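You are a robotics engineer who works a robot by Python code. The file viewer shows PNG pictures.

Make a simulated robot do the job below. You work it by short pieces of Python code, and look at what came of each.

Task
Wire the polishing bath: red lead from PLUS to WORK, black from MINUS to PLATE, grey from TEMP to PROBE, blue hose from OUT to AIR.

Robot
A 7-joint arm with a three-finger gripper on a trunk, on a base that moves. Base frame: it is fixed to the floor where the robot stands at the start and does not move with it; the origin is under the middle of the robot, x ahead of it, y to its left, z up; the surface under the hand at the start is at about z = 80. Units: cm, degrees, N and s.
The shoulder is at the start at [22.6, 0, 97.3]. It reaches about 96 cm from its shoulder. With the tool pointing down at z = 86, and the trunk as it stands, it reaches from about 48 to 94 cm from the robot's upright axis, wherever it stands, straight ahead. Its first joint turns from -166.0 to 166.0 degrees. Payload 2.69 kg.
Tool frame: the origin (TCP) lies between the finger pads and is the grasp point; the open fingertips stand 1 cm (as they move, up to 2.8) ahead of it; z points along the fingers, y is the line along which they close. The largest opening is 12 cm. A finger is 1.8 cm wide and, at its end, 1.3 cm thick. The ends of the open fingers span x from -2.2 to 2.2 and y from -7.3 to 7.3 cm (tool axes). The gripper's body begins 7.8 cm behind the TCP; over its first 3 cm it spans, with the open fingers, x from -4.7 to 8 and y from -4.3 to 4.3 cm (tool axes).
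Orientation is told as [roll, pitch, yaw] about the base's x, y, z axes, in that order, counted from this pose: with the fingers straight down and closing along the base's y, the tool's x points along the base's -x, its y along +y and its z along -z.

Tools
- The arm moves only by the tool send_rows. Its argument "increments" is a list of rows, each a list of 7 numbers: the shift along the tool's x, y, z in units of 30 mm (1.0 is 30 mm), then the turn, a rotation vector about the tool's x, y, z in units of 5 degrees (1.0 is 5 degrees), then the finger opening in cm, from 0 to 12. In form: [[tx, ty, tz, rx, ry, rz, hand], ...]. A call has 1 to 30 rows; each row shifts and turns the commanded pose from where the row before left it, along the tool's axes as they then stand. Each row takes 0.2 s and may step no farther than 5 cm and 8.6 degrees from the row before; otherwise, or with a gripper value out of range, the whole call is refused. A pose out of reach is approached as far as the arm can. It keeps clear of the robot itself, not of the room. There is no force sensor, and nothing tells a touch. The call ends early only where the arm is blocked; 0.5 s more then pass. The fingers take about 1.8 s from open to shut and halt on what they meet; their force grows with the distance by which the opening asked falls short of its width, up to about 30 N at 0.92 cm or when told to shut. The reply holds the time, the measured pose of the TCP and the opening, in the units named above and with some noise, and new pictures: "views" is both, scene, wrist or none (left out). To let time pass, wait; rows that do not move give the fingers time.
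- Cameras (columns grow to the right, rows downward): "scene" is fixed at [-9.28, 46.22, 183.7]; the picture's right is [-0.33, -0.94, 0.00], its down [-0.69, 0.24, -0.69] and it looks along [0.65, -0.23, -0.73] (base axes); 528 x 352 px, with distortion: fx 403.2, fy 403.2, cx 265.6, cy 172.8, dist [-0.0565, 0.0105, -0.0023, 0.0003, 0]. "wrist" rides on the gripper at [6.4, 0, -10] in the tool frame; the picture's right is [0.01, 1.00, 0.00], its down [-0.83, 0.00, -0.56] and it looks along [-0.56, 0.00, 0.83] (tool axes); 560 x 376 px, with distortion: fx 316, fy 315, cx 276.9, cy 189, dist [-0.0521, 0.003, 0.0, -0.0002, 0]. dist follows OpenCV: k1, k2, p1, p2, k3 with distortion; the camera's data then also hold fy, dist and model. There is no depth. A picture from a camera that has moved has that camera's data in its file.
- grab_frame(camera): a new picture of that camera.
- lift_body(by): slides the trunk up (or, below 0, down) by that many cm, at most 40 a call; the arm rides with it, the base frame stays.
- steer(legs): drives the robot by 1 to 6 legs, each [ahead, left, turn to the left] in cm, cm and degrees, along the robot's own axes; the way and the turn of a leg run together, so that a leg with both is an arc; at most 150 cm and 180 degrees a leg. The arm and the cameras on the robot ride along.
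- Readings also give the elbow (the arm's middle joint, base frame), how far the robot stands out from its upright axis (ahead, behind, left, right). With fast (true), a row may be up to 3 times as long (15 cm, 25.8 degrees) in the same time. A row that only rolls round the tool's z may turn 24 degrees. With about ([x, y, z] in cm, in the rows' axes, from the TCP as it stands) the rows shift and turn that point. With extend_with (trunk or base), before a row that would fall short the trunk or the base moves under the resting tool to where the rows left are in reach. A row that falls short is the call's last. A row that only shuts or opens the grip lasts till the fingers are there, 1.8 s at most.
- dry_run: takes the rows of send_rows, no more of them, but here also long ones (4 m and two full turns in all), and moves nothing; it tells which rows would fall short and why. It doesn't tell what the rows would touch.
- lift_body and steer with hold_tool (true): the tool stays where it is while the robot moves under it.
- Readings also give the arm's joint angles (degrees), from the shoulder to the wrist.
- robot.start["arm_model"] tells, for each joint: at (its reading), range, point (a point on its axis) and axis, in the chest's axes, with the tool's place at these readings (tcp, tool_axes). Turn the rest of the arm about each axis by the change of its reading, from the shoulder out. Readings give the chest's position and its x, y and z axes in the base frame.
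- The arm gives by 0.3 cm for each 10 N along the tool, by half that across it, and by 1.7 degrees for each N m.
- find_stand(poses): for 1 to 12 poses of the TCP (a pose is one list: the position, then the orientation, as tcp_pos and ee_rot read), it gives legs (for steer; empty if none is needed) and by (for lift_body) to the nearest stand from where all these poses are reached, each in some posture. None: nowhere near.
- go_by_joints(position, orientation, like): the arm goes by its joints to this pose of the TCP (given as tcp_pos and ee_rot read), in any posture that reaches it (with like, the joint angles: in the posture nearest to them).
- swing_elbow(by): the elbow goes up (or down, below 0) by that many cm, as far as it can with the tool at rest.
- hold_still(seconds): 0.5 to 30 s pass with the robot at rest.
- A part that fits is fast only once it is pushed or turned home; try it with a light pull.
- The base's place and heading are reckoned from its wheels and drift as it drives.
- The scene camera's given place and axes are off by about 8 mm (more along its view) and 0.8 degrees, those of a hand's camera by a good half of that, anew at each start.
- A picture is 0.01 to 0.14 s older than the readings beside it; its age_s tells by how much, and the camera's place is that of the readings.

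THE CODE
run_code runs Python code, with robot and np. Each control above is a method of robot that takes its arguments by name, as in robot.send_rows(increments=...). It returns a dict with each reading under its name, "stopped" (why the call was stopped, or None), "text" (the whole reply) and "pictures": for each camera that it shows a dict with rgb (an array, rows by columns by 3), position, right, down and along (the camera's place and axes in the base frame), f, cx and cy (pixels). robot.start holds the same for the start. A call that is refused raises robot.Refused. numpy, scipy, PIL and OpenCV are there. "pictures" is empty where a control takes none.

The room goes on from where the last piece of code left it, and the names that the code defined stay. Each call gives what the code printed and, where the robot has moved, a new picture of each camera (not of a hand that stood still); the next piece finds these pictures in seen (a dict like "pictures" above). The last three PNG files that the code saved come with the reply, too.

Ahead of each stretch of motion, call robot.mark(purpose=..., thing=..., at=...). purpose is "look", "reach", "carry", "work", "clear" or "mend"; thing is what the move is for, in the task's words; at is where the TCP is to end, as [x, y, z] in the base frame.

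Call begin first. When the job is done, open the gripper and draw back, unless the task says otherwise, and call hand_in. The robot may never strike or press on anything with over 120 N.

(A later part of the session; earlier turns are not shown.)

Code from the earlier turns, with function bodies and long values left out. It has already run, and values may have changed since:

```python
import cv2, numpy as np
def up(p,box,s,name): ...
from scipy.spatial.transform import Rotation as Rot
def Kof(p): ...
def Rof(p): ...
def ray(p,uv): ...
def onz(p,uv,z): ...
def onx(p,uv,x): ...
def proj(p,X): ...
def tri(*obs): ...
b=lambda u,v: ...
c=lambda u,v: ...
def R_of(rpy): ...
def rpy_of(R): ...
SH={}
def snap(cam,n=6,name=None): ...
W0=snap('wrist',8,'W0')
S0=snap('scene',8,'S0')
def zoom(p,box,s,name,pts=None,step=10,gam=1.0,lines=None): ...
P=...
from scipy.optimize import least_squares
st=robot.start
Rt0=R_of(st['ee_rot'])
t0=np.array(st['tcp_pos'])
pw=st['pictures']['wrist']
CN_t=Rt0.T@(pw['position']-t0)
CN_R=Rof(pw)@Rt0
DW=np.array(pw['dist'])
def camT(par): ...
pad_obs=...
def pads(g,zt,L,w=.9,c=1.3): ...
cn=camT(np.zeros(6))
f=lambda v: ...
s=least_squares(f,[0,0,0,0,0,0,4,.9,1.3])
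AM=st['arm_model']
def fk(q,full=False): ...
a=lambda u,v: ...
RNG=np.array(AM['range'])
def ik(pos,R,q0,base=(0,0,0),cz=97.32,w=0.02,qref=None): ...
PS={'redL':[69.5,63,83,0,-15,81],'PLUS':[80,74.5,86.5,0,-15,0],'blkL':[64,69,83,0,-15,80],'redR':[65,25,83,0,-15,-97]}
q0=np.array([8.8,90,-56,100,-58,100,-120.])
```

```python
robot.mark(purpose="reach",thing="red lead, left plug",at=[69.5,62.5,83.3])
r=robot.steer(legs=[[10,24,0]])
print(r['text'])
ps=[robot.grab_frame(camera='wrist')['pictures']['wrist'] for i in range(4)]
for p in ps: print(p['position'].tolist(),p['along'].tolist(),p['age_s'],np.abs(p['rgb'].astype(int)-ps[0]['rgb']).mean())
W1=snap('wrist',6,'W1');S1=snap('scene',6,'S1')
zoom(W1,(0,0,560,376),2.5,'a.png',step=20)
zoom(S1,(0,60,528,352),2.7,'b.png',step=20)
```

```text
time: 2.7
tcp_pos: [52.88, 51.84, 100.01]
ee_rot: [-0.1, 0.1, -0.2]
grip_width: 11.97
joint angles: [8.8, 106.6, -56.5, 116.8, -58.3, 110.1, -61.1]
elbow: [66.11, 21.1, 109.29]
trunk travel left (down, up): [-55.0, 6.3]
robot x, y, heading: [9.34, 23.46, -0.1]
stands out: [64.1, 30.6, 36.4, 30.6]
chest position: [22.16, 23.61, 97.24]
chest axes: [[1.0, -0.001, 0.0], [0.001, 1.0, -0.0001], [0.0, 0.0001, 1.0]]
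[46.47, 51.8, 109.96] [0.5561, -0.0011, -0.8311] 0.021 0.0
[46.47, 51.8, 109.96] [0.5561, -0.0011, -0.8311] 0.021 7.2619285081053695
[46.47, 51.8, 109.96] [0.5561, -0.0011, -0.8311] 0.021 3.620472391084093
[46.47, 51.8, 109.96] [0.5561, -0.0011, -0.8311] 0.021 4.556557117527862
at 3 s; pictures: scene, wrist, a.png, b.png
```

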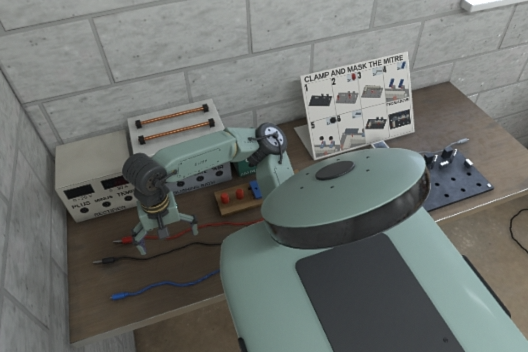

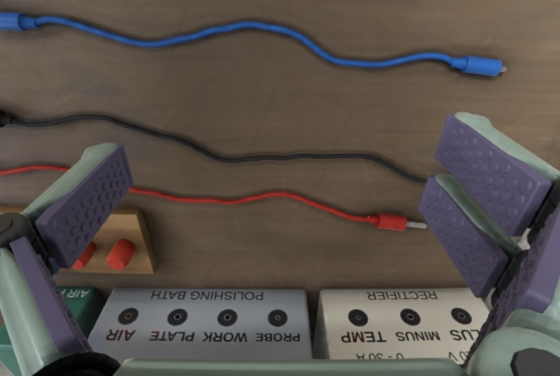

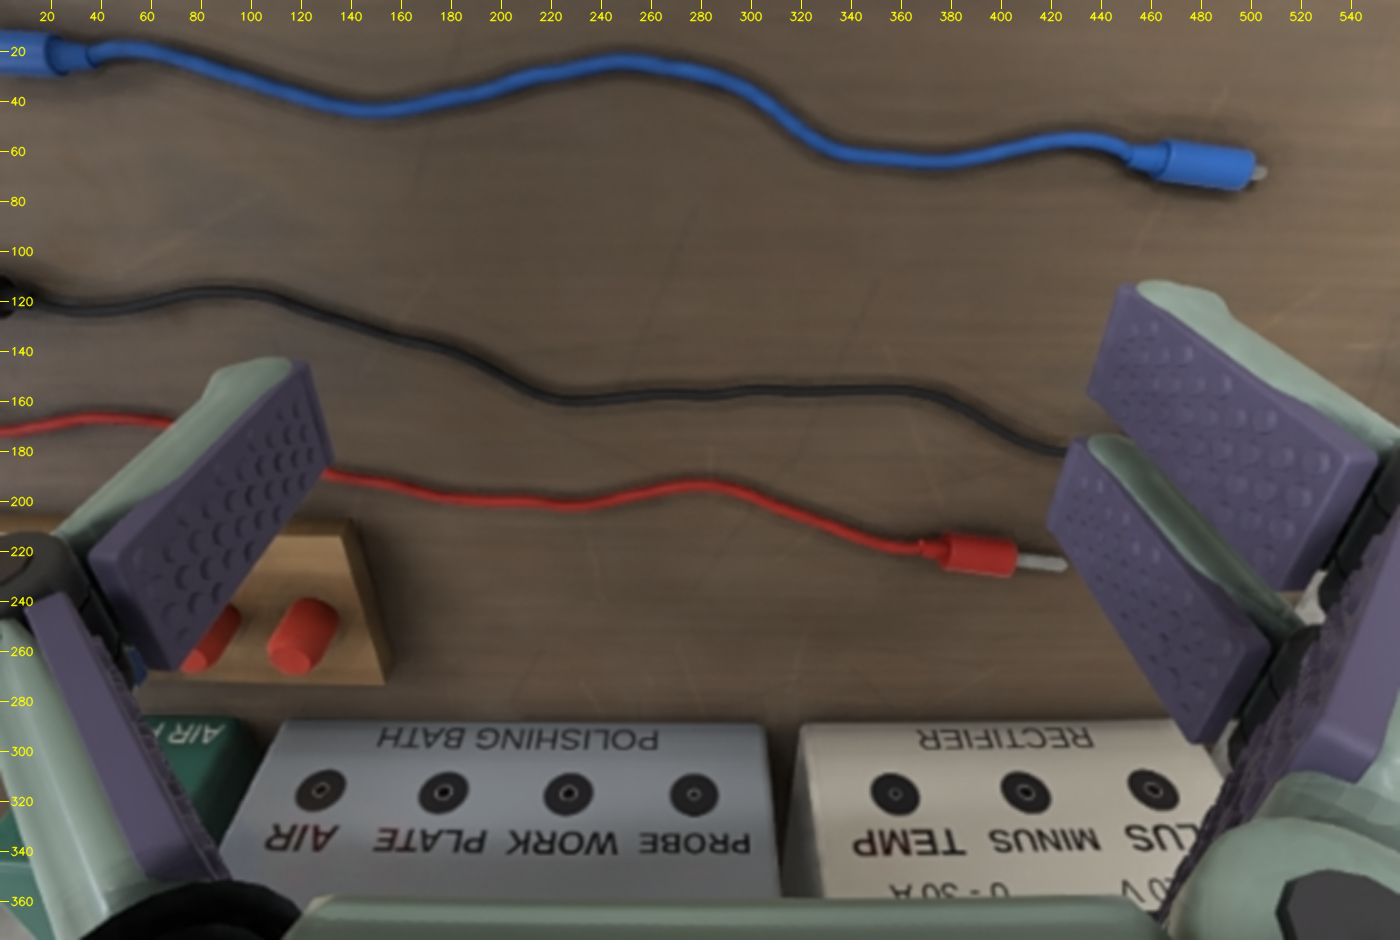

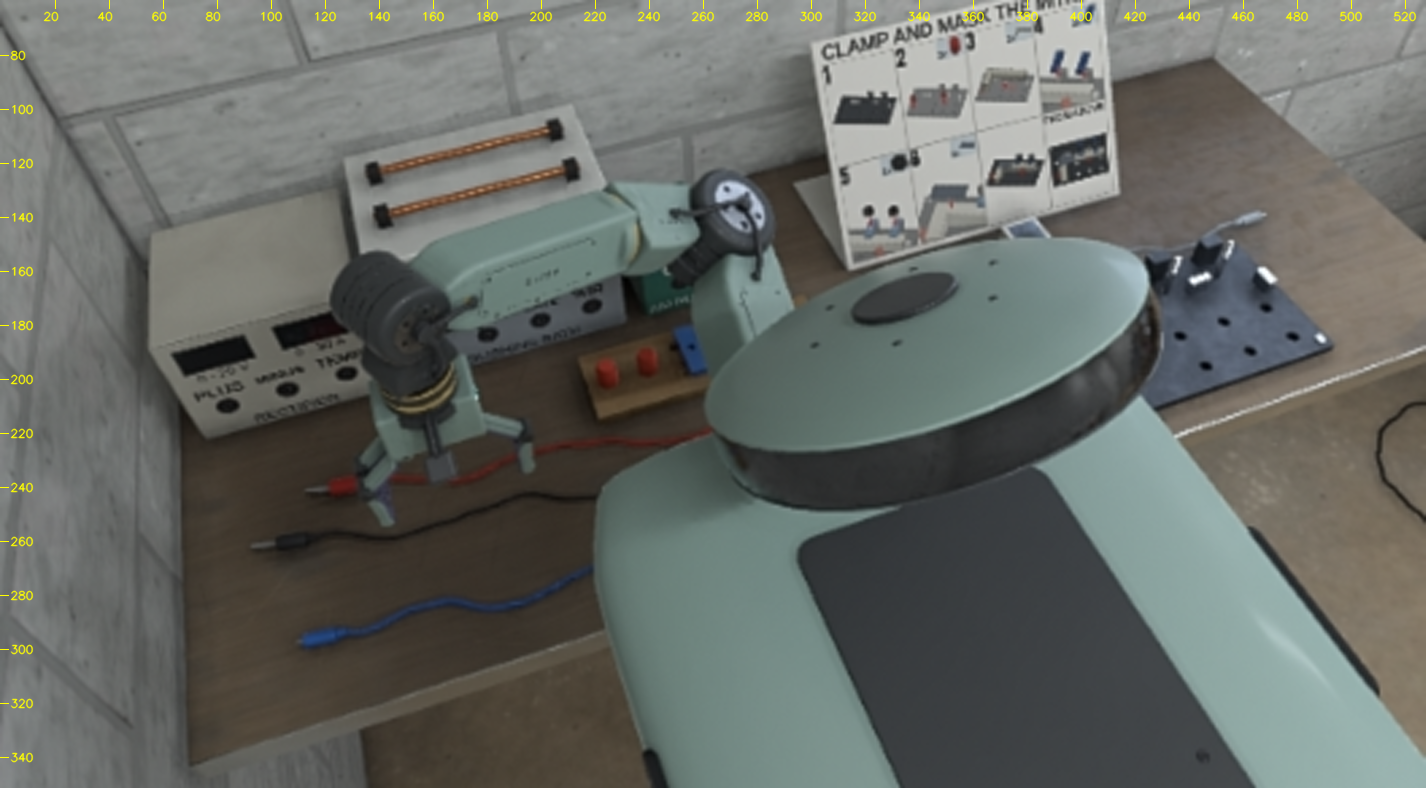

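```python
from scipy.spatial.transform import Slerp
from scipy.interpolate import CubicSpline, PchipInterpolator
class G: pass
G.pos=np.array(r['tcp_pos']);G.R=R_of(r['ee_rot']);G.grip=12.0;G.last=r
def toolpose(p):
    R=Rof(p).T@CN_R
    U,_,Vt=np.linalg.svd(R);R=U@Vt
    return np.array(p['position'])-R@CN_t,R
tp,tR=toolpose(W1);G.pos=(G.pos+tp)/2;G.R=Rot.from_matrix([G.R,tR]).mean().as_matrix()
print(G.pos,rpy_of(G.R))
def plan(wps,grip=None,v=4.0,w=7.0,minrows=2,ease=True,gspan=(0,1)):
    """wps: list of (pos, R or rpy). One smooth path through them; returns rows and the poses."""
    Ps=[G.pos]+[np.array(p,float) for p,_ in wps]
    Rs=[G.R]+[np.array(R) if np.ndim(R)==2 else R_of(R) for _,R in wps]
    d=[max(np.linalg.norm(Ps[i+1]-Ps[i])/v,np.degrees(Rot.from_matrix(Rs[i].T@Rs[i+1]).magnitude())/w,1e-3) for i in range(len(wps))]
    s=np.r_[0,np.cumsum(d)]
    fp=PchipInterpolator(s,np.array(Ps)) if len(wps)>1 else (lambda t:Ps[0]+(Ps[1]-Ps[0])*t/s[-1])
    fr=Slerp(s,Rot.from_matrix(Rs))
    n=max(minrows,int(np.ceil(s[-1]+(1.5 if ease else 0))))
    while True:
        sp=np.ones(n)
        if ease and n>=3:
            sp[0]=.5;sp[-1]=.4
            if n>=6: sp[1]=.85;sp[-2]=.75
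        ts=np.clip(np.cumsum(sp)/sp.sum()*s[-1],0,s[-1])
        rows=[];p0,Rr=G.pos,G.R;ok=True;poses=[]
        for i,t in enumerate(ts):
            p1=np.array(fp(t));R1=fr(t).as_matrix()
            dt=Rr.T@(p1-p0);rv=np.degrees(Rot.from_matrix(Rr.T@R1).as_rotvec())
            if np.linalg.norm(dt)>4.9 or np.linalg.norm(rv)>8.5: ok=False;break
            fr_=np.clip(((i+1)/n-gspan[0])/(gspan[1]-gspan[0]),0,1)
            g=G.grip if grip is None else G.grip+(grip-G.grip)*fr_
            rows.append([*(dt/3).tolist(),*(rv/5).tolist(),float(g)]);p0,Rr=p1,R1;poses.append((p1,R1))
        if ok: return rows,poses
        n+=1
def send(rows,**kw):
    res=None
    for k in range(0,len(rows),30):
        ch=rows[k:k+30]
        res=robot.send_rows(increments=ch,**kw)
        for x in ch:
            G.pos=G.pos+G.R@(np.array(x[:3])*3);G.R=G.R@Rot.from_rotvec(np.radians(np.array(x[3:6])*5)).as_matrix();G.grip=x[6]
        G.last=res
        if res['stopped']:
            print('STOPPED',res['text']);G.pos=np.array(res['tcp_pos']);G.R=R_of(res['ee_rot']);break
    print('t',res['time'],'cmd',G.pos,rpy_of(G.R),'| meas',res['tcp_pos'],res['ee_rot'],'grip',res['grip_width'],'\n  q',res['joint angles'],'elbow',res['elbow'],'trunk',res['trunk travel left (down, up)'])
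    return res
def go(wps,**kw): return send(plan(wps,**kw)[0])
def dry(wps,**kw):
    rows=plan(wps,**kw)[0];print(len(rows),robot.dry_run(increments=rows[:30])['text'])
def wsnap(name,n=6):
    p=snap('wrist',n,name);tp,tR=toolpose(p)
    p['tcp_c']=tp;p['R_c']=tR;p['tcp_r']=np.array(G.last['tcp_pos']);p['R_r']=R_of(G.last['ee_rot']);p['cmd']=(G.pos.copy(),G.R.copy());p['grip']=G.last['grip_width']
    p['tcp']=(tp+p['tcp_r'])/2;p['R']=Rot.from_matrix([tR,p['R_r']]).mean().as_matrix()
    print(name,'cam-derived',tp,rpy_of(tR));return p
W1=wsnap('W1',8)
for n,uv in [('tip',(426,225.5)),('f',(405,223)),('b',(378,220))]: print(n,onz(W1,uv,80.8))
zoom(W1,(100,280,300,345),7,'a.png',gam=.7);zoom(W1,(330,200,500,345),7,'b.png',gam=.7)
dry([([62,57,95],[0,-10,35]),([69,61,89],[0,-14,83]),([69.3,62.5,83.2],[0,-14,83])],grip=4)
```

```text
[52.85 51.8  99.96] [-0.12  0.04 -0.22]
W1 cam-derived [52.82 51.76 99.91] [-0.14 -0.02 -0.24]
tip [71.31 69.94 80.8 ]
f [70.9  67.24 80.8 ]
b [70.42 63.85 80.8 ]
16 every row is in reach
at 3 s; pictures: scene, wrist, a.png, b.png
```

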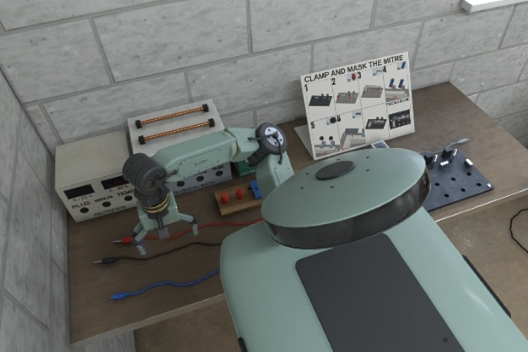

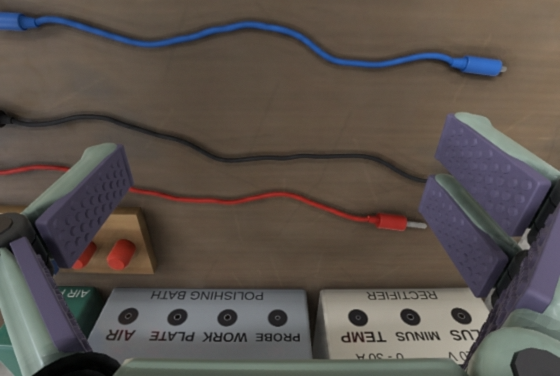

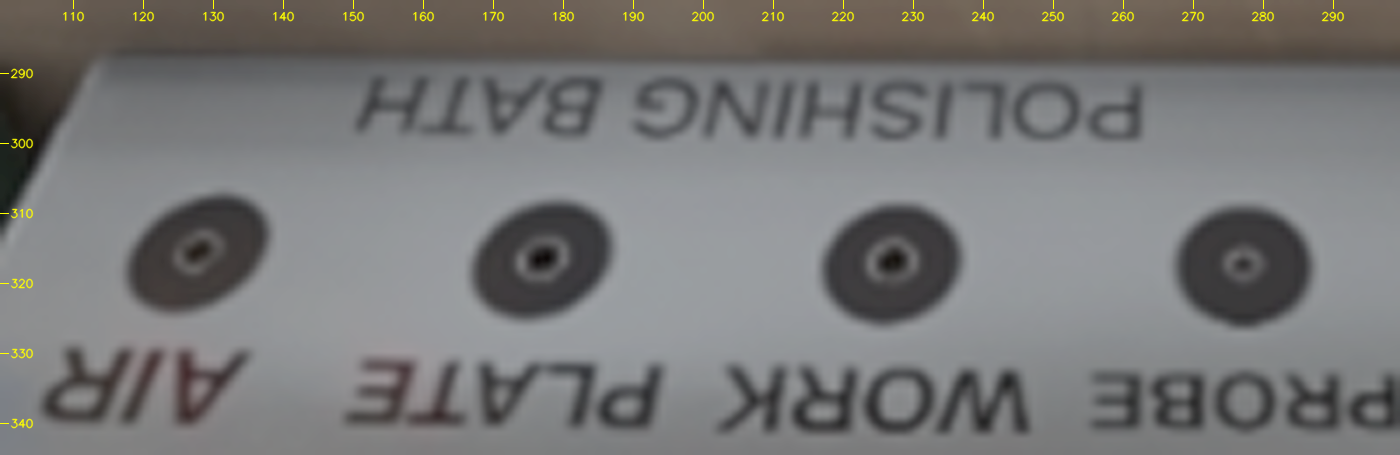

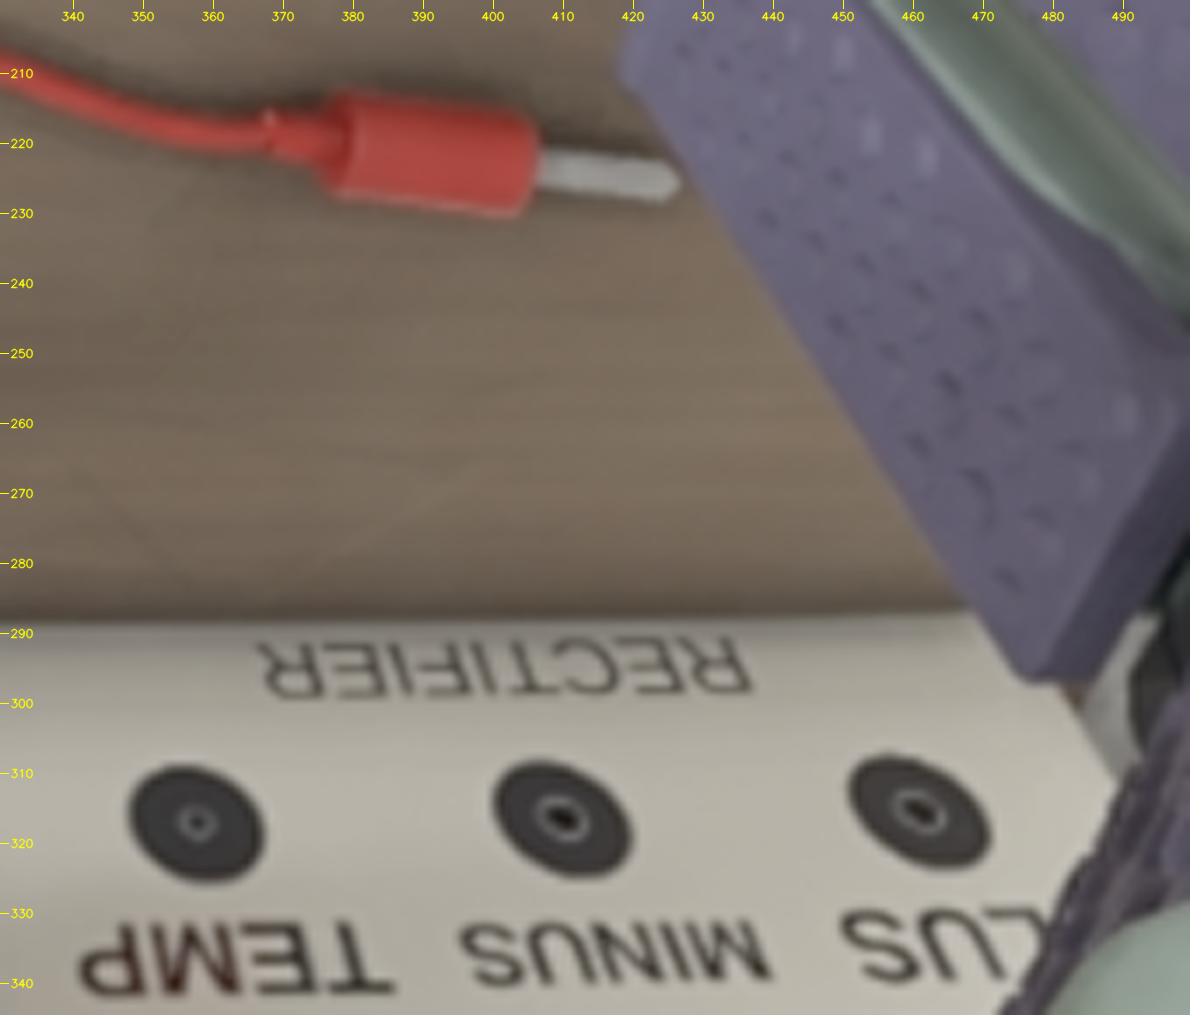

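```python
robot.mark(purpose="reach",thing="red lead, left plug",at=[70.5,64.7,83.2])
go([([63,58,94],[0,-9,38])],grip=6.5)
W2=wsnap('W2')
go([([70.0,63.0,87.5],[0,-14,82])],grip=3.4)
W3=wsnap('W3')
zoom(W2,(0,0,560,376),2.5,'a.png',step=20)
zoom(W3,(0,0,560,376),2.5,'b.png',step=20)
```

```text
t 4.9 cmd [63. 58. 94.] [-0. -9. 38.] | meas [63.02, 58.09, 93.96] [-0.1, -9.2, 38.1] grip 6.47 
  q [9.0, 105.1, -69.6, 110.3, -77.0, 99.5, -113.4] elbow [66.68, 21.41, 107.7] trunk [-55.0, 6.3]
W2 cam-derived [62.96 58.03 93.87] [-0.08 -9.17 38.1 ]
t 6.9 cmd [70.  63.  87.5] [  0. -14.  82.] | meas [70.08, 63.14, 87.65] [-0.1, -13.9, 82.3] grip 3.37 
  q [6.9, 94.0, -74.2, 99.7, -86.2, 91.2, -168.5] elbow [68.06, 22.73, 100.72] trunk [-55.0, 6.3]
W3 cam-derived [70.06 63.15 87.52] [ -0.2  -14.01  82.19]
at 7 s; pictures: scene, wrist, a.png, b.png
```

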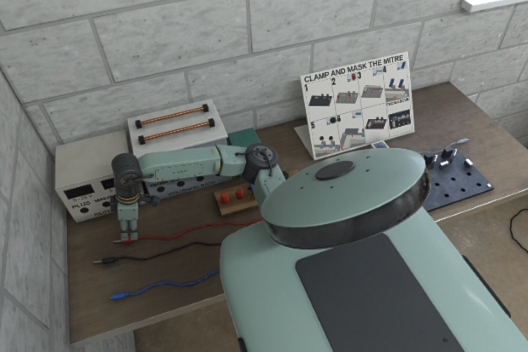

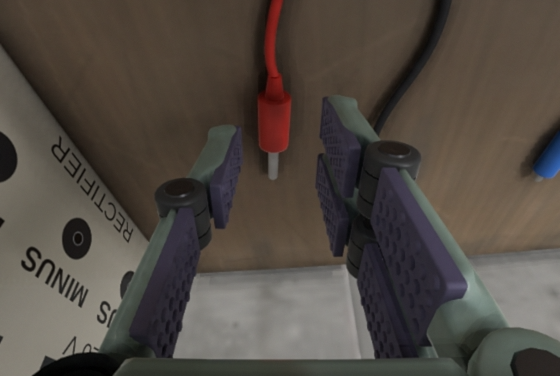

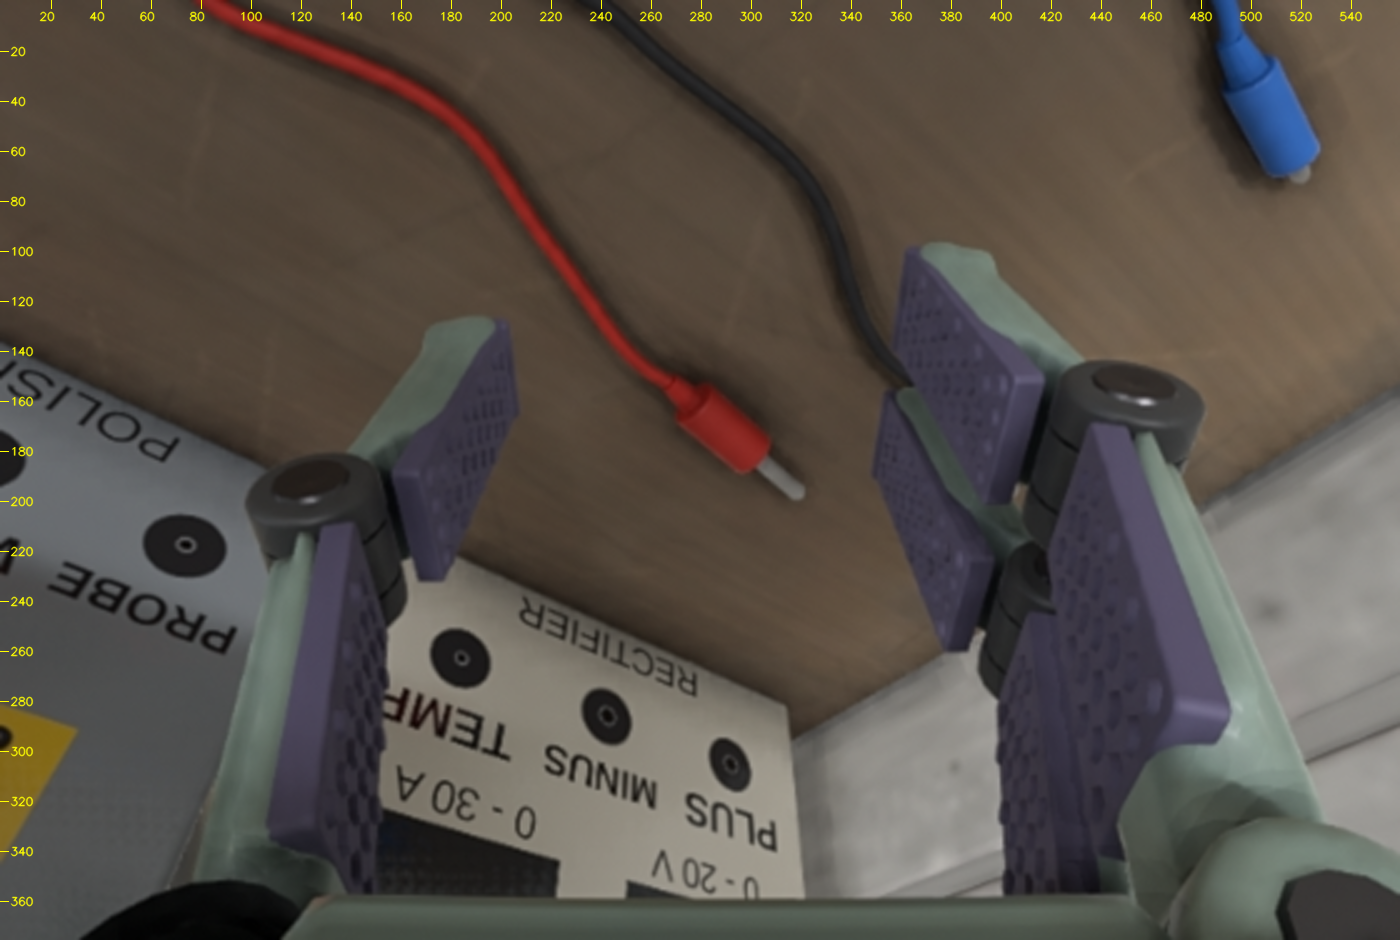

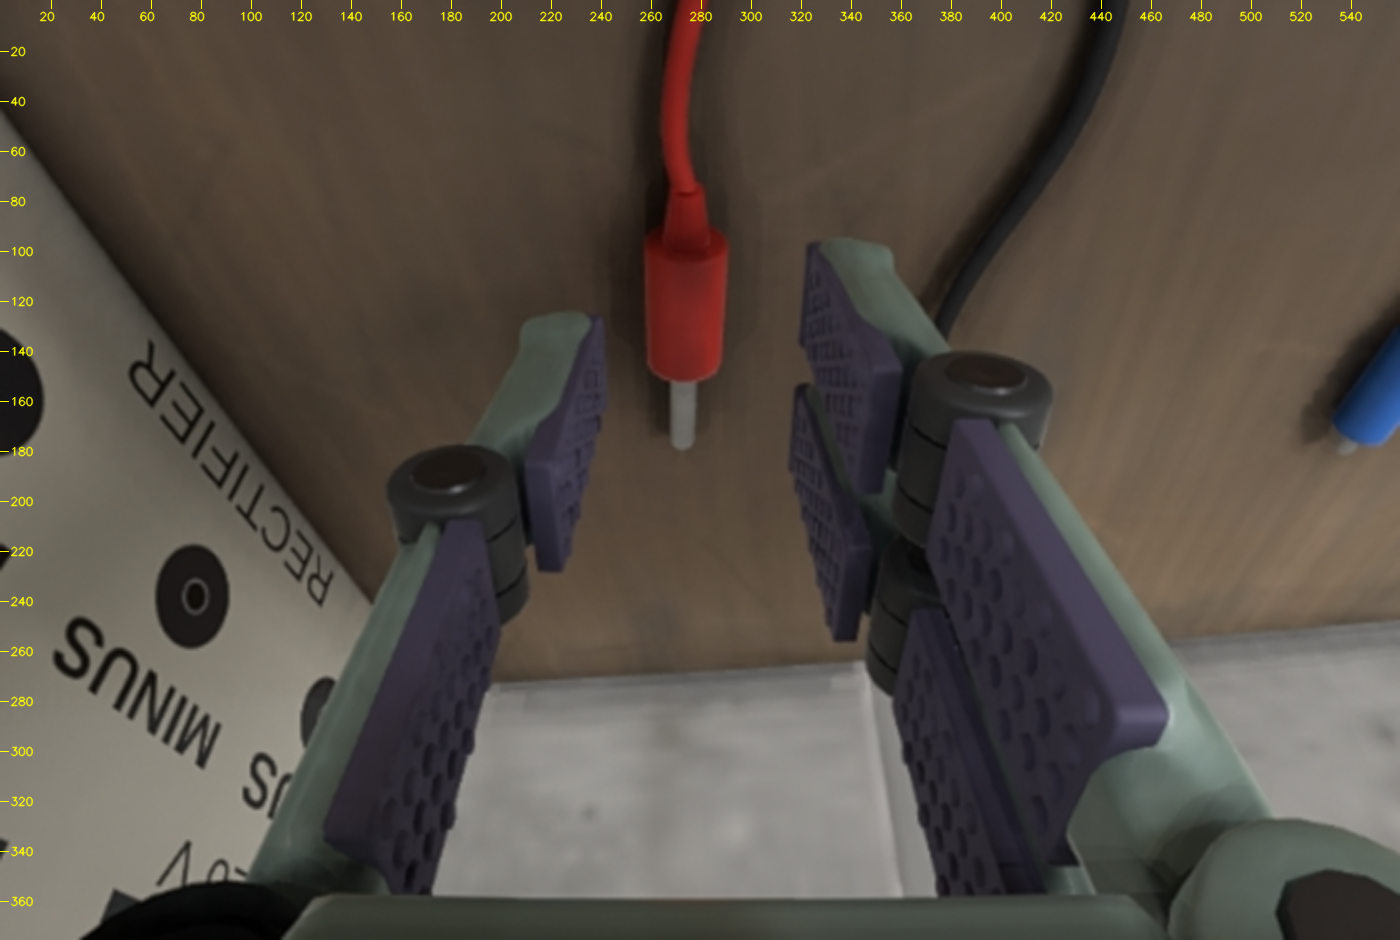

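```python
from scipy.ndimage import map_coordinates, gaussian_filter1d
def sample(img,P):
    return np.stack([map_coordinates(img[...,k].astype(float),[P[...,1],P[...,0]],order=1,mode='nearest') for k in range(3)],-1)
def fproj(p,X):
    c=(np.atleast_2d(X)-p['position'])@Rof(p).T;x=c[:,0]/c[:,2];y=c[:,1]/c[:,2];r2=x*x+y*y
    k1,k2,p1,p2,_=p['dist'];f=1+k1*r2+k2*r2*r2
    return np.c_[p['f']*(x*f+2*p1*x*y+p2*(r2+2*x*x))+p['cx'],p['fy']*(y*f+p1*(r2+2*y*y)+2*p2*x*y)+p['cy']]
def esearch(img,uv,nr,rng,wv):
    """outward edge: the channel mix wv falls from inside to outside. wv (N,3)"""
    ts=np.arange(-rng-1,rng+1.01,.25);P=uv[:,None]+nr[:,None]*ts[None,:,None]
    pr=(sample(img,P)*wv[:,None,:]).sum(-1);g=-gaussian_filter1d(pr,2.5,axis=1,order=1,mode='nearest')*4
    k=np.argmax(g[:,4:-4],1)+4;i=np.arange(len(k));a_,b_,c_=g[i,k-1],g[i,k],g[i,k+1]
    off=np.clip(.5*(a_-c_)/np.minimum(a_-2*b_+c_,-1e-6),-1,1);t=ts[k]+off*.25
    ok=(k>4)&(k<len(ts)-5)&(uv[:,0]>3)&(uv[:,0]<img.shape[1]-4)&(uv[:,1]>3)&(uv[:,1]<img.shape[0]-4)
    return uv+nr*t[:,None],b_*ok
def efit(p,model,v0,prior,rngs=(5,3,2,1.5),thr=3,mask=None):
    v=np.array(v0,float)
    for rng in rngs:
        X,T,O,W=model(v);uv=fproj(p,X);tg=fproj(p,X+T*.01)-uv;tg/=np.linalg.norm(tg,axis=1)[:,None]+1e-12
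        nr=np.c_[-tg[:,1],tg[:,0]];sg=np.sign(((fproj(p,X+O*.01)-uv)*nr).sum(1));nr*=sg[:,None]
        ob,stg=esearch(p['rgb'],uv,nr,rng,W);m=stg>thr
        if mask is not None: m&=mask(uv)
        s=least_squares(lambda v:np.r_[((fproj(p,model(v)[0])-ob)*nr).sum(1)[m]/.3,prior(v)],v,loss='soft_l1');v=s.x
    res=((fproj(p,model(v)[0])-ob)*nr).sum(1)[m]
    return v,ob[m],(np.median(np.abs(res)) if m.any() else 9,int(m.sum()),len(m))
G.mount=np.zeros(6)
def cal(p,mount=None,d=None):
    m=G.mount if mount is None else mount
    t,R=p['tcp'],p['R']
    if d is not None: t=t+d[:3];R=Rot.from_rotvec(np.radians(d[3:])).as_matrix()@R
    Rc=Rot.from_rotvec(np.radians(m[3:6])).as_matrix()@CN_R@R.T
    q={k:p[k] for k in ('rgb','f','fy','cx','cy','dist')};q.update(position=t+R@(CN_t+m[:3]),right=Rc[0],down=Rc[1],along=Rc[2]);return q
def fit_socket(c,uv,x=84,r=1.28,mask=None,yaw=0,rngs=(6,3,2)):
    X0=onx(c,uv,x);an=np.linspace(0,2*np.pi,48,endpoint=False)
    e1=np.array([-np.sin(np.radians(yaw)),np.cos(np.radians(yaw)),0]);e2=np.array([0,0,1.])
    O=np.outer(np.cos(an),e1)+np.outer(np.sin(an),e2);T=np.outer(-np.sin(an),e1)+np.outer(np.cos(an),e2);W=-np.ones((48,3))/3
    model=lambda v:(X0+v[0]*e1+v[1]*e2+v[2]*O,T,O,W)
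    v,ob,q=efit(c,model,[0,0,r],lambda v:[(v[2]-r)/.1],rngs,thr=6,mask=mask)
    X=X0+v[0]*e1+v[1]*e2
    return fproj(c,X)[0],v[2]/np.linalg.norm(X-c['position']),q,ob
SO={} # (view,socket)->(uv, angular radius)
def add_sock(vn,d,**kw):
    for k,uv in d.items():
        u,ar,q,ob=fit_socket(cal(SH[vn]),uv,**kw);SO[vn,k]=(u,ar);print(vn,k,u,round(ar,4),np.round(q,2))
add_sock('W1',dict(AIR=(127.7,315.5),PLATE=(177,316.5),WORK=(227,317),PROBE=(277,317),TEMP=(357.7,317),MINUS=(410,316.5),PLUS=(461,315.5)))
add_sock('W2',dict(PROBE=(74,217),TEMP=(184,262.5),MINUS=(242.5,286),PLUS=(291.5,305)))
add_sock('W3',dict(MINUS=(78,238)))
for k in ['PROBE','TEMP','MINUS','PLUS']:
    print(k,tri(*[(cal(SH[v]),SO[v,kk][0]) for v,kk in SO if kk==k]))
zoom(W3,(200,60,370,260),6,'a.png',gam=.7)
```

```text
W1 AIR [127.86 315.62] 0.0263 [ 0.03 48.   48.  ]
W1 PLATE [177.   316.55] 0.0276 [ 0.06 48.   48.  ]
W1 WORK [226.93 317.11] 0.0285 [ 0.04 48.   48.  ]
W1 PROBE [277.22 317.4 ] 0.0286 [ 0.03 48.   48.  ]
W1 TEMP [357.57 317.11] 0.0278 [ 0.04 48.   48.  ]
W1 MINUS [409.78 316.47] 0.0267 [ 0.05 48.   48.  ]
W1 PLUS [460.78 315.43] 0.0251 [ 0.05 48.   48.  ]
W2 PROBE [ 73.81 217.7 ] 0.0401 [ 0.06 48.   48.  ]
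W2 TEMP [183.93 262.69] 0.0386 [ 0.05 48.   48.  ]
W2 MINUS [242.33 286.  ] 0.0358 [ 0.04 48.   48.  ]
W2 PLUS [291.66 305.31] 0.0325 [ 0.07 48.   48.  ]
W3 MINUS [ 77.29 237.95] 0.0555 [ 0.04 48.   48.  ]
PROBE (array([83.02, 51.88, 85.37]), [0.08, 0.08])
TEMP (array([84.1 , 62.69, 84.66]), [0.06, 0.06])
MINUS (array([83.96, 69.76, 84.76]), [0.06, 0.05, 0.02])
PLUS (array([83.41, 76.45, 85.15]), [0.03, 0.03])
at 7 s; pictures: a.png
```

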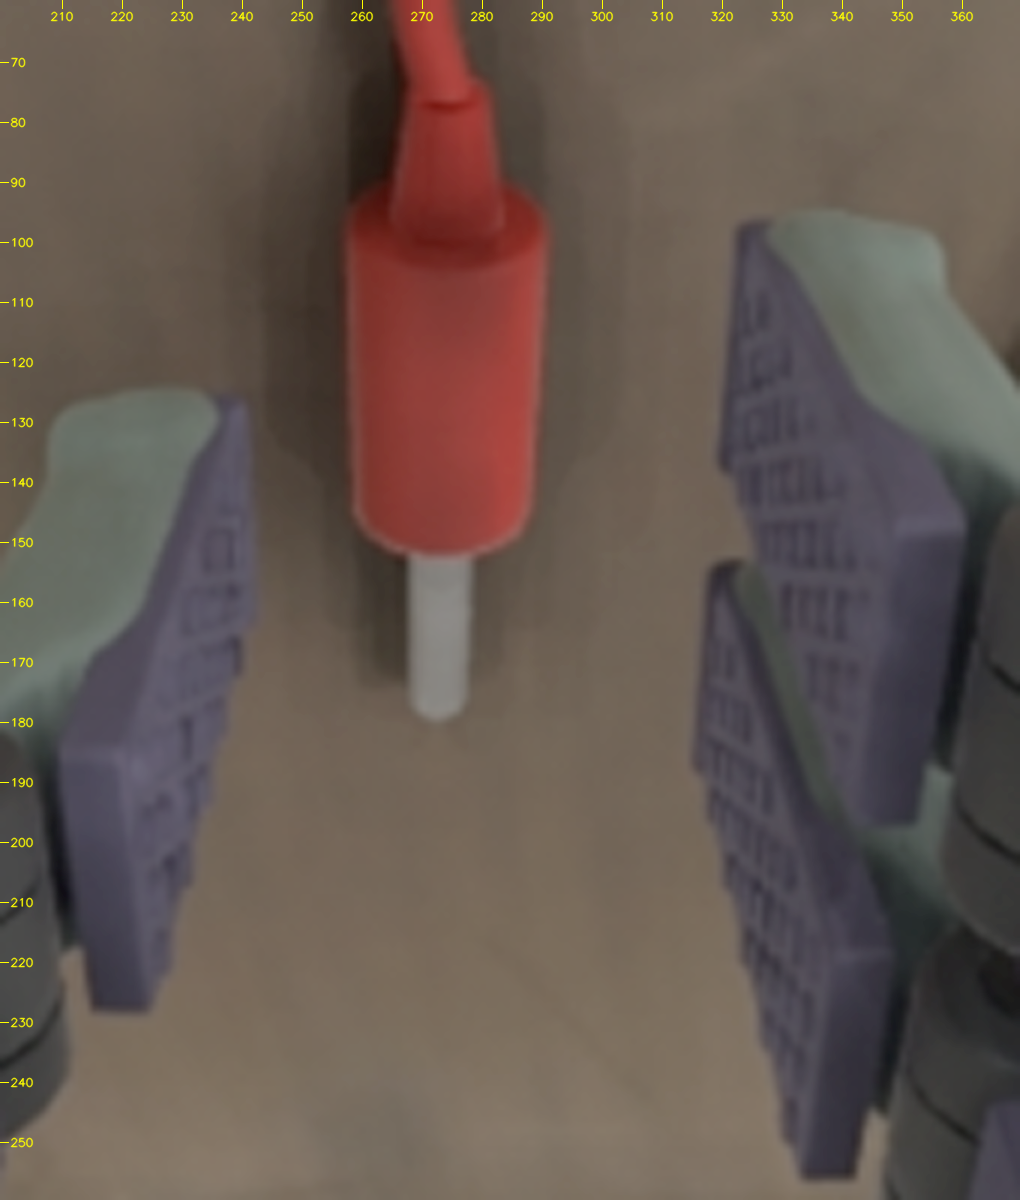

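```python
WV={'red':[1,-1,0],'black':[-.5,-.33,-.17],'blue':[-.7,0,.7],'grey':[0,0,1]}
def axis_of(yaw,pit):
    y,p=np.radians(yaw),np.radians(pit);return np.array([np.cos(y)*np.cos(p),np.sin(y)*np.cos(p),np.sin(p)])
def plug_curves(c,F,ax,dims,col,ref=None,pinw=(0,0,1),parts='sfbpt'):
    r,L,rp,Lp=dims;C=np.array(c['position'])
    w=C-F;al=w@ax;w=w-al*ax;D=np.linalg.norm(w);e1=w/D;e2=np.cross(ax,e1)
    al0=al if ref is None else ref[0]; D0=D if ref is None else ref[1]
    X=[];T=[];O=[];W=[]
    def add(x,t,o,wv): X.append(x);T.append(t);O.append(o);W.append(wv)
    for sg in (1,-1):
        n=e1*r/D+sg*e2*np.sqrt(1-(r/D)**2)
        if 's' in parts:
            for t in np.linspace(.1,.9,12): add(F-ax*L*t+n*r,ax,n,WV[col])
        n=e1*rp/D+sg*e2*np.sqrt(1-(rp/D)**2)
        hid=max(0,-al0/D0*r)+.15
        if 'p' in parts and hid<Lp-rp-.1:
            for t in np.linspace(hid,Lp-rp-.05,8): add(F+ax*t+n*rp,ax,n,pinw)
    if 'f' in parts:
      near=al0<0
      for an in np.radians([-65,-55,-45,-35,35,45,55,65]+([-20,-10,0,10,20] if near else [])):
        n=(e1 if near else -e1)*np.cos(an)+e2*np.sin(an);add(F+n*r,np.cross(ax,n),ax+0*n,WV[col])
    if 'b' in parts:
      near=al0>-L
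      for an in np.radians([-70,-60,-50,-42,42,50,60,70]):
        n=(e1 if near else -e1)*np.cos(an)+e2*np.sin(an);add(F-ax*L+n*r,np.cross(ax,n),-ax,WV[col])
    if 't' in parts and max(0,-al0/D0*r)<Lp-.1:
        Q=F+ax*(Lp-rp);vd=(C-Q)/np.linalg.norm(C-Q);a1=ax-vd*(ax@vd);a1/=np.linalg.norm(a1);a2=np.cross(vd,a1)
        for an in np.radians([-45,-20,0,20,45]):
            n=a1*np.cos(an)+a2*np.sin(an);add(Q+n*rp,np.cross(vd,n),n,pinw)
    return np.array(X),np.array(T),np.array(O),np.array(W,float)
def ref_of(c,F,ax):
    w=np.array(c['position'])-F;al=w@ax;return al,np.linalg.norm(w-al*ax)
def get_edges(c,cur,rng,thr=3,mask=None):
    X,T,O,W=cur;uv=fproj(c,X);tg=fproj(c,X+T*.01)-uv;tg/=np.linalg.norm(tg,axis=1)[:,None]+1e-12
    nr=np.c_[-tg[:,1],tg[:,0]];nr*=np.sign(((fproj(c,X+O*.01)-uv)*nr).sum(1))[:,None]
    ob,s=esearch(c['rgb'],uv,nr,rng,W);m=s>thr
    if mask is not None: m&=mask(uv)
    return ob,nr,m
def fit_plug(c,F,yaw,dims,col,pit=0,zsig=.02,psig=.3,dsig=.05,rngs=(6,4,2,1.5),mask=None,parts='sfbpt',pinw=(0,0,1),show=None):
    F=np.array(F,float);ref=ref_of(c,F,axis_of(yaw,pit));dims=np.array(dims)
    model=lambda v:plug_curves(c,v[:3],axis_of(v[3],v[4]),v[5:9],col,ref,pinw,parts)
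    v,ob,q=efit(c,model,[*F,yaw,pit,*dims],lambda v:np.r_[(v[2]-F[2])/zsig,(v[4]-pit)/psig,(v[5:9]-dims)/dsig],rngs,mask=mask)
    if show:
        uv=fproj(c,model(v)[0]);lo=uv.min(0)-25;hi=uv.max(0)+25
        z=zoom(c,(*lo,*hi),max(3,min(9,int(900/max(hi-lo)))),show,pts=uv,gam=.7)
    return v,q
DIM={'red':np.array([.85,3.2,.27,2.8])}
PL={}
for vn,uv in (('W1',(405,223)),('W2',(300,181)),('W3',(273,143))):
    c=cal(SH[vn]);v,q=fit_plug(c,onz(c,uv,80.85),82,DIM['red'],'red',dsig=.2,show=f'p{vn}.png');print(vn,v,q);PL[vn]=v
```

```text
W1 [70.88 66.99 80.85 81.34 -0.04  0.86  3.16  0.31  3.01] (np.float64(0.0532038761883093), 66, 66)
W2 [70.7  66.91 80.85 81.03 -0.02  0.87  3.16  0.32  3.05] (np.float64(0.06143094086169817), 66, 66)
W3 [70.77 66.76 80.85 81.16 -0.03  0.89  3.14  0.32  3.08] (np.float64(0.050406836990607384), 66, 66)
at 7 s; pictures: pW1.png, pW2.png, pW3.png
```

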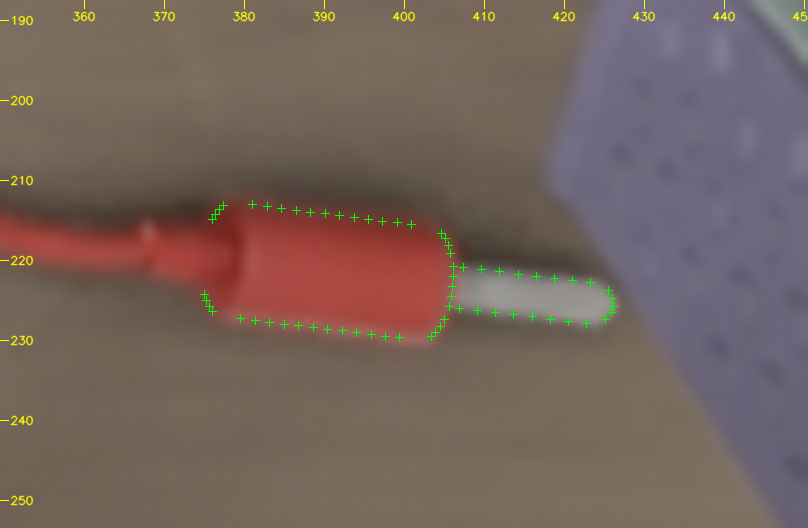

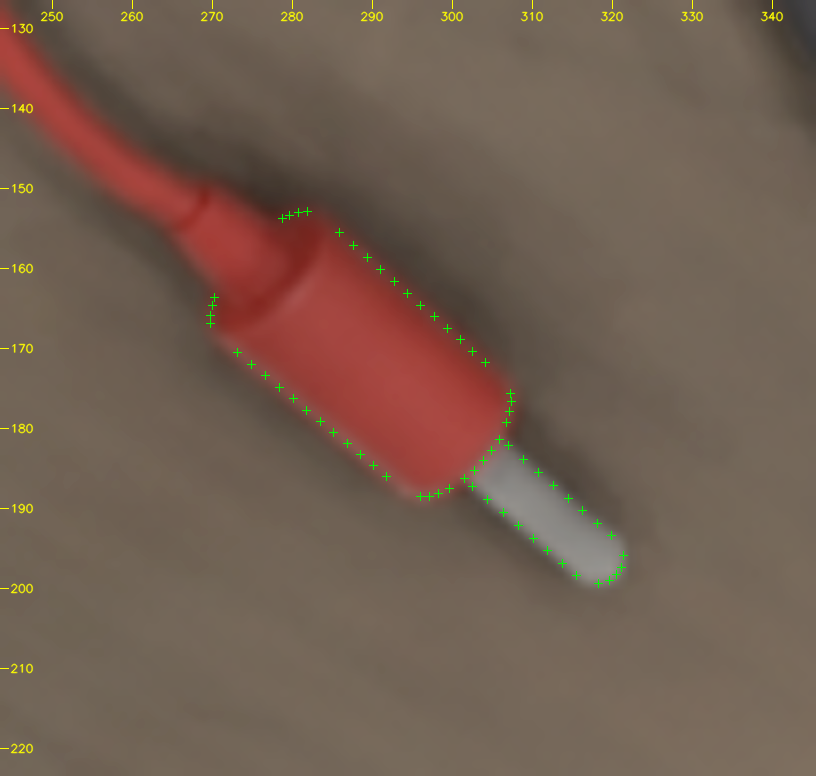

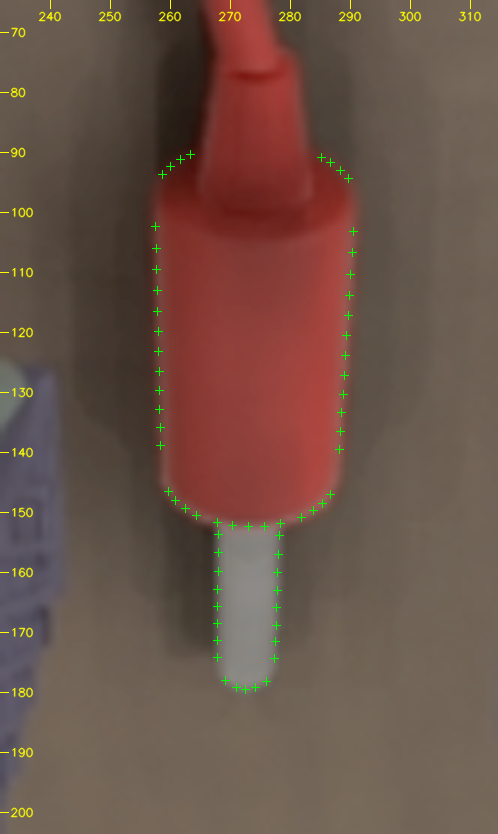

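```python
PO={} # (view,name)->(uv,sigma)
def add_plug(vn,name,c,v):
    ax=axis_of(v[3],v[4]);F=v[:3]
    PO[vn,name+'_c']=(fproj(c,F-ax*v[6]/2)[0],.25)
    if v[8]>2: PO[vn,name+'_t']=(fproj(c,F+ax*(v[8]-v[7]))[0],.25)
for vn in ('W1','W2','W3'): add_plug(vn,'redL',cal(SH[vn]),PL[vn])
DIM['blue']=np.array([.85,3.2,.25,1.0])
for vn,uv in (('W1',(498,68)),('W2',(518,64))):
    c=cal(SH[vn]);v,q=fit_plug(c,onz(c,uv,80.85),83,DIM['blue'],'blue',dsig=.1,parts='sfb');print(vn,v,q);add_plug(vn,'blueL',c,v)
SOCK={'AIR':[84,32,84.7],'PLATE':[84,38.5,84.7],'WORK':[84,45,84.7],'PROBE':[84,52,84.7],'TEMP':[84,62.7,84.7],'MINUS':[84,69.7,84.7],'PLUS':[84,76.7,84.7]}
EP={} # view->epoch (default 1)
def BA(verbose=True,sp=.04,sr=.08,msig=(.35,.35),extra=None,ref_epoch=1):
    views=sorted({v for v,_ in SO}|{v for v,_ in PO});socks=sorted({k for _,k in SO})
    cnt={}
    for v,k in PO: cnt[k]=cnt.get(k,0)+1
    pts=sorted(k for k in cnt if cnt[k]>1);eps=sorted({EP.get(v,1) for v in views}-{ref_epoch})
    P0=[tri(*[(cal(SH[v]),PO[v,k][0]) for v,kk in PO if kk==k])[0] for k in pts]
    x0=np.r_[G.mount,1.28,np.zeros(6*len(views)),np.ravel([SOCK[k] for k in socks]),np.ravel(P0),np.zeros(3*len(eps))]
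    i1=7+6*len(views);i2=i1+3*len(socks);i3=i2+3*len(pts)
    def un(x): return x[:6],x[6],dict(zip(views,x[7:i1].reshape(-1,6))),dict(zip(socks,x[i1:i2].reshape(-1,3))),dict(zip(pts,x[i2:i3].reshape(-1,3))),dict(zip(eps,x[i3:].reshape(-1,3)))
    def f(x):
        m,r,D,S,P,E=un(x);C={}
        for v in views:
            d=D[v].copy();e=EP.get(v,1)
            if e in E:
                w=SH[v]['tcp']-[84,50,0];an=np.radians(E[e][2]);d[:2]+=E[e][:2]+np.array([-w[1],w[0]])*an;d[5]+=E[e][2]
            C[v]=cal(SH[v],m,d)
        out=[m[:3]/msig[0],m[3:]/msig[1]]+[np.r_[D[v][:3]/sp,D[v][3:]/sr] for v in views]+[E[e]/[2,2,1.5] for e in E]
        for (v,k),(uv,ar) in SO.items():
            out.append((fproj(C[v],S[k])[0]-uv)/.15);out.append([(r/np.linalg.norm(S[k]-C[v]['position'])-ar)*316/.12])
        for (v,k),(uv,sg) in PO.items():
            if k in P: out.append((fproj(C[v],P[k])[0]-uv)/sg)
        zs=np.array([S[k][2] for k in S]);out.append((zs-zs.mean())/.02)
        for grp in (['AIR','PLATE','WORK','PROBE'],['TEMP','MINUS','PLUS']):
            for i in range(len(grp)-2): out.append((S[grp[i]]-2*S[grp[i+1]]+S[grp[i+2]])/.02)
        for k in P:
            if k.endswith('_t'): out.append([(P[k][2]-P[k[:-2]+'_c'][2])/.05])
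        if extra: out+=extra(m,S,P)
        return np.concatenate(out)
    s=least_squares(f,x0,loss='soft_l1',f_scale=2);m,r,D,S,P,E=un(s.x);sd=np.sqrt(np.diag(np.linalg.pinv(s.jac.T@s.jac)))
    G.mount=m.copy();G.D=D;G.E=E;G.P=P;G.sr=r
    for k in S: SOCK[k]=S[k].copy()
    if verbose:
        print('mount',m,'sd',sd[:6],'r',round(r,3),'chi2',round(2*s.cost,1),'dof',len(s.fun)-len(x0),'ep',E)
        for i,k in enumerate(socks): print(' ',k,S[k],sd[i1+3*i:i1+3*i+3])
        for i,k in enumerate(pts): print(' ',k,P[k],sd[i2+3*i:i2+3*i+3])
        if verbose>1:
            for v in views: print('  d',v,D[v])
    return s
s=BA(2)
ct=camT(G.mount)
print('open pads')
for i,uv in enumerate(pad_obs):
    o,d=ray(ct,uv); y=5.985 if i<8 else -5.985
    print(o+d*(y-o[1])/d[1])
pad3=np.array([(322.7,97),(319.5,138),(348,148),(342.5,197),(318,154),(315,188),(337,218),(333.5,256),(241,126),(242.5,163),(222,186),(225,228)])
print('3.37 pads')
for i,uv in enumerate(pad3):
    o,d=ray(ct,uv); xx=[2.2,.4,2.2,.4,-.4,-2.2,-.4,-2.2,.9,-.9,.9,-.9][i]
    o2,d2=ray(ct,pad_obs[i])
    print(o+d*(xx-o[0])/d[0], o2+d2*(xx-o2[0])/d2[0])
```

```text
W1 [52.67 71.63 80.85 84.64 -0.04  0.68  3.13  0.25  1.  ] (np.float64(0.04686310148135931), 45, 45)
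W2 [52.6  71.51 80.85 84.94 -0.04  0.68  3.09  0.25  1.  ] (np.float64(0.05575904660791865), 45, 45)
mount [-0.23 -0.07  0.13 -0.22 -0.08  0.04] sd [0.15 0.15 0.33 0.16 0.22 0.27] r 1.28 chi2 6.5 dof 38 ep {}
  AIR [83.52 32.1  84.95] [0.29 0.3  0.38]
  MINUS [83.51 69.48 84.95] [0.24 0.17 0.38]
  PLATE [83.52 38.71 84.95] [0.26 0.27 0.38]
  PLUS [83.52 76.47 84.95] [0.25 0.2  0.38]
  PROBE [83.5  51.92 84.95] [0.23 0.2  0.38]
  TEMP [83.5  62.49 84.95] [0.23 0.17 0.38]
  WORK [83.51 45.31 84.95] [0.24 0.23 0.38]
  blueL_c [52.62 70.09 80.64] [0.07 0.1  0.39]
  redL_c [70.58 65.34 80.81] [0.13 0.1  0.38]
  redL_t [71.23 69.57 80.81] [0.13 0.11 0.38]
  d W1 [-0.01  0.01 -0.01  0.03 -0.    0.02]
  d W2 [ 0.02 -0.02  0.03 -0.04 -0.03 -0.04]
  d W3 [-0.01  0.01 -0.02 -0.01  0.02  0.01]
open pads
[2.3  5.99 0.71]
[0.55 5.99 0.68]
[ 2.41  5.99 -3.94]
[ 0.76  5.99 -4.  ]
[-0.22  5.99  0.7 ]
[-1.98  5.99  0.64]
[-0.04  5.99 -3.96]
[-1.7   5.99 -4.01]
[ 0.88 -5.99  1.06]
[-0.98 -5.99  1.03]
[ 0.95 -5.99 -3.74]
[-0.73 -5.99 -3.77]
3.37 pads
[2.2  1.82 2.77] [2.2  6.14 0.99]
[0.4  1.82 2.74] [0.4  6.15 0.96]
[ 2.2   1.95 -1.91] [ 2.2   6.32 -3.61]
[ 0.4   2.04 -1.75] [ 0.4  6.4 -3.6]
[-0.4   1.82  2.78] [-0.4   6.15  0.99]
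[-2.2   1.81  2.72] [-2.2   6.15  0.93]
[-0.4   1.95 -1.81] [-0.4   6.34 -3.61]
[-2.2   2.03 -1.77] [-2.2   6.38 -3.62]
[ 0.9  -1.57  2.83] [ 0.9  -5.97  1.03]
[-0.9  -1.6   2.81] [-0.9  -5.92  0.9 ]
[ 0.9  -1.7  -1.91] [ 0.9  -6.04 -3.68]
[-0.9  -1.78 -1.76] [-0.9  -6.13 -3.61]
at 7 s; pictures: none, as the robot has not moved
```

```python
tipi=[0,1,4,5,8,9]
def padextra(m,S,P):
    ct=camT(m)
    return [((fproj(ct,pads(11.97,1.0,4.6)[tipi])-pad_obs[tipi])/1.0).ravel(),((fproj(ct,pads(3.37,2.8,4.6)[tipi])-pad3[tipi])/1.0).ravel()]
s=BA(1,extra=padextra);print(np.concatenate(padextra(G.mount,0,0)))
c=cal(W3,d=G.D['W3'])
v,q=fit_plug(c,G.P['redL_c']+axis_of(81,0)*1.6,81.2,[.88,3.15,.32,3.05],'red',dsig=.1);print(v,q)
# bottom edges of the boxes give the bench height
for vn,uv in (('W1',(200,287.8)),('W1',(400,288.2)),('W2',(260,255)),('W3',(80,153))):
    print(vn,onx(cal(SH[vn],d=G.D[vn]),uv,SOCK['MINUS'][0]))
ct=camT(G.mount)
# palm edge seen at the picture's bottom
for uv in ((280,358),):
    o,d=ray(ct,uv);print(o+d*(-7.8-o[2])/d[2])
zoom(snap('scene',8,'S3'),(80,130,200,270),8,'a.png',gam=.8)
```

```text
mount [-0.28 -0.24  0.26 -0.21 -0.3   0.1 ] sd [0.03 0.04 0.03 0.12 0.15 0.12] r 1.285 chi2 13.5 dof 62 ep {}
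  AIR [83.69 32.13 84.75] [0.17 0.1  0.1 ]
  MINUS [83.69 69.62 84.76] [0.11 0.11 0.1 ]
  PLATE [83.68 38.74 84.76] [0.15 0.08 0.1 ]
  PLUS [83.69 76.66 84.76] [0.12 0.14 0.1 ]
  PROBE [83.68 51.98 84.76] [0.13 0.07 0.1 ]
  TEMP [83.68 62.59 84.76] [0.11 0.09 0.1 ]
  WORK [83.68 45.36 84.76] [0.14 0.07 0.1 ]
  blueL_c [52.64 70.12 80.47] [0.05 0.08 0.12]
  redL_c [70.71 65.42 80.61] [0.05 0.07 0.09]
  redL_t [71.34 69.67 80.61] [0.05 0.08 0.09]
[ 0.47  0.16 -0.12  0.19 -0.1   0.66 -0.85 -0.06  0.37  0.36  0.32 -0.76  0.05 -0.33 -0.35 -0.33 -0.32  0.13 -0.34 -0.29 -0.41  0.23  0.17  0.42]
[70.94 66.97 80.61 81.46 -0.05  0.89  3.13  0.32  3.06] (np.float64(0.05278467213546614), 66, 66)
W1 [83.69 40.86 79.99]
W1 [83.69 69.79 80.06]
W2 [83.69 71.76 79.73]
W3 [83.69 66.56 80.14]
[ 2.3  -0.16 -7.8 ]
at 7 s; pictures: a.png
```

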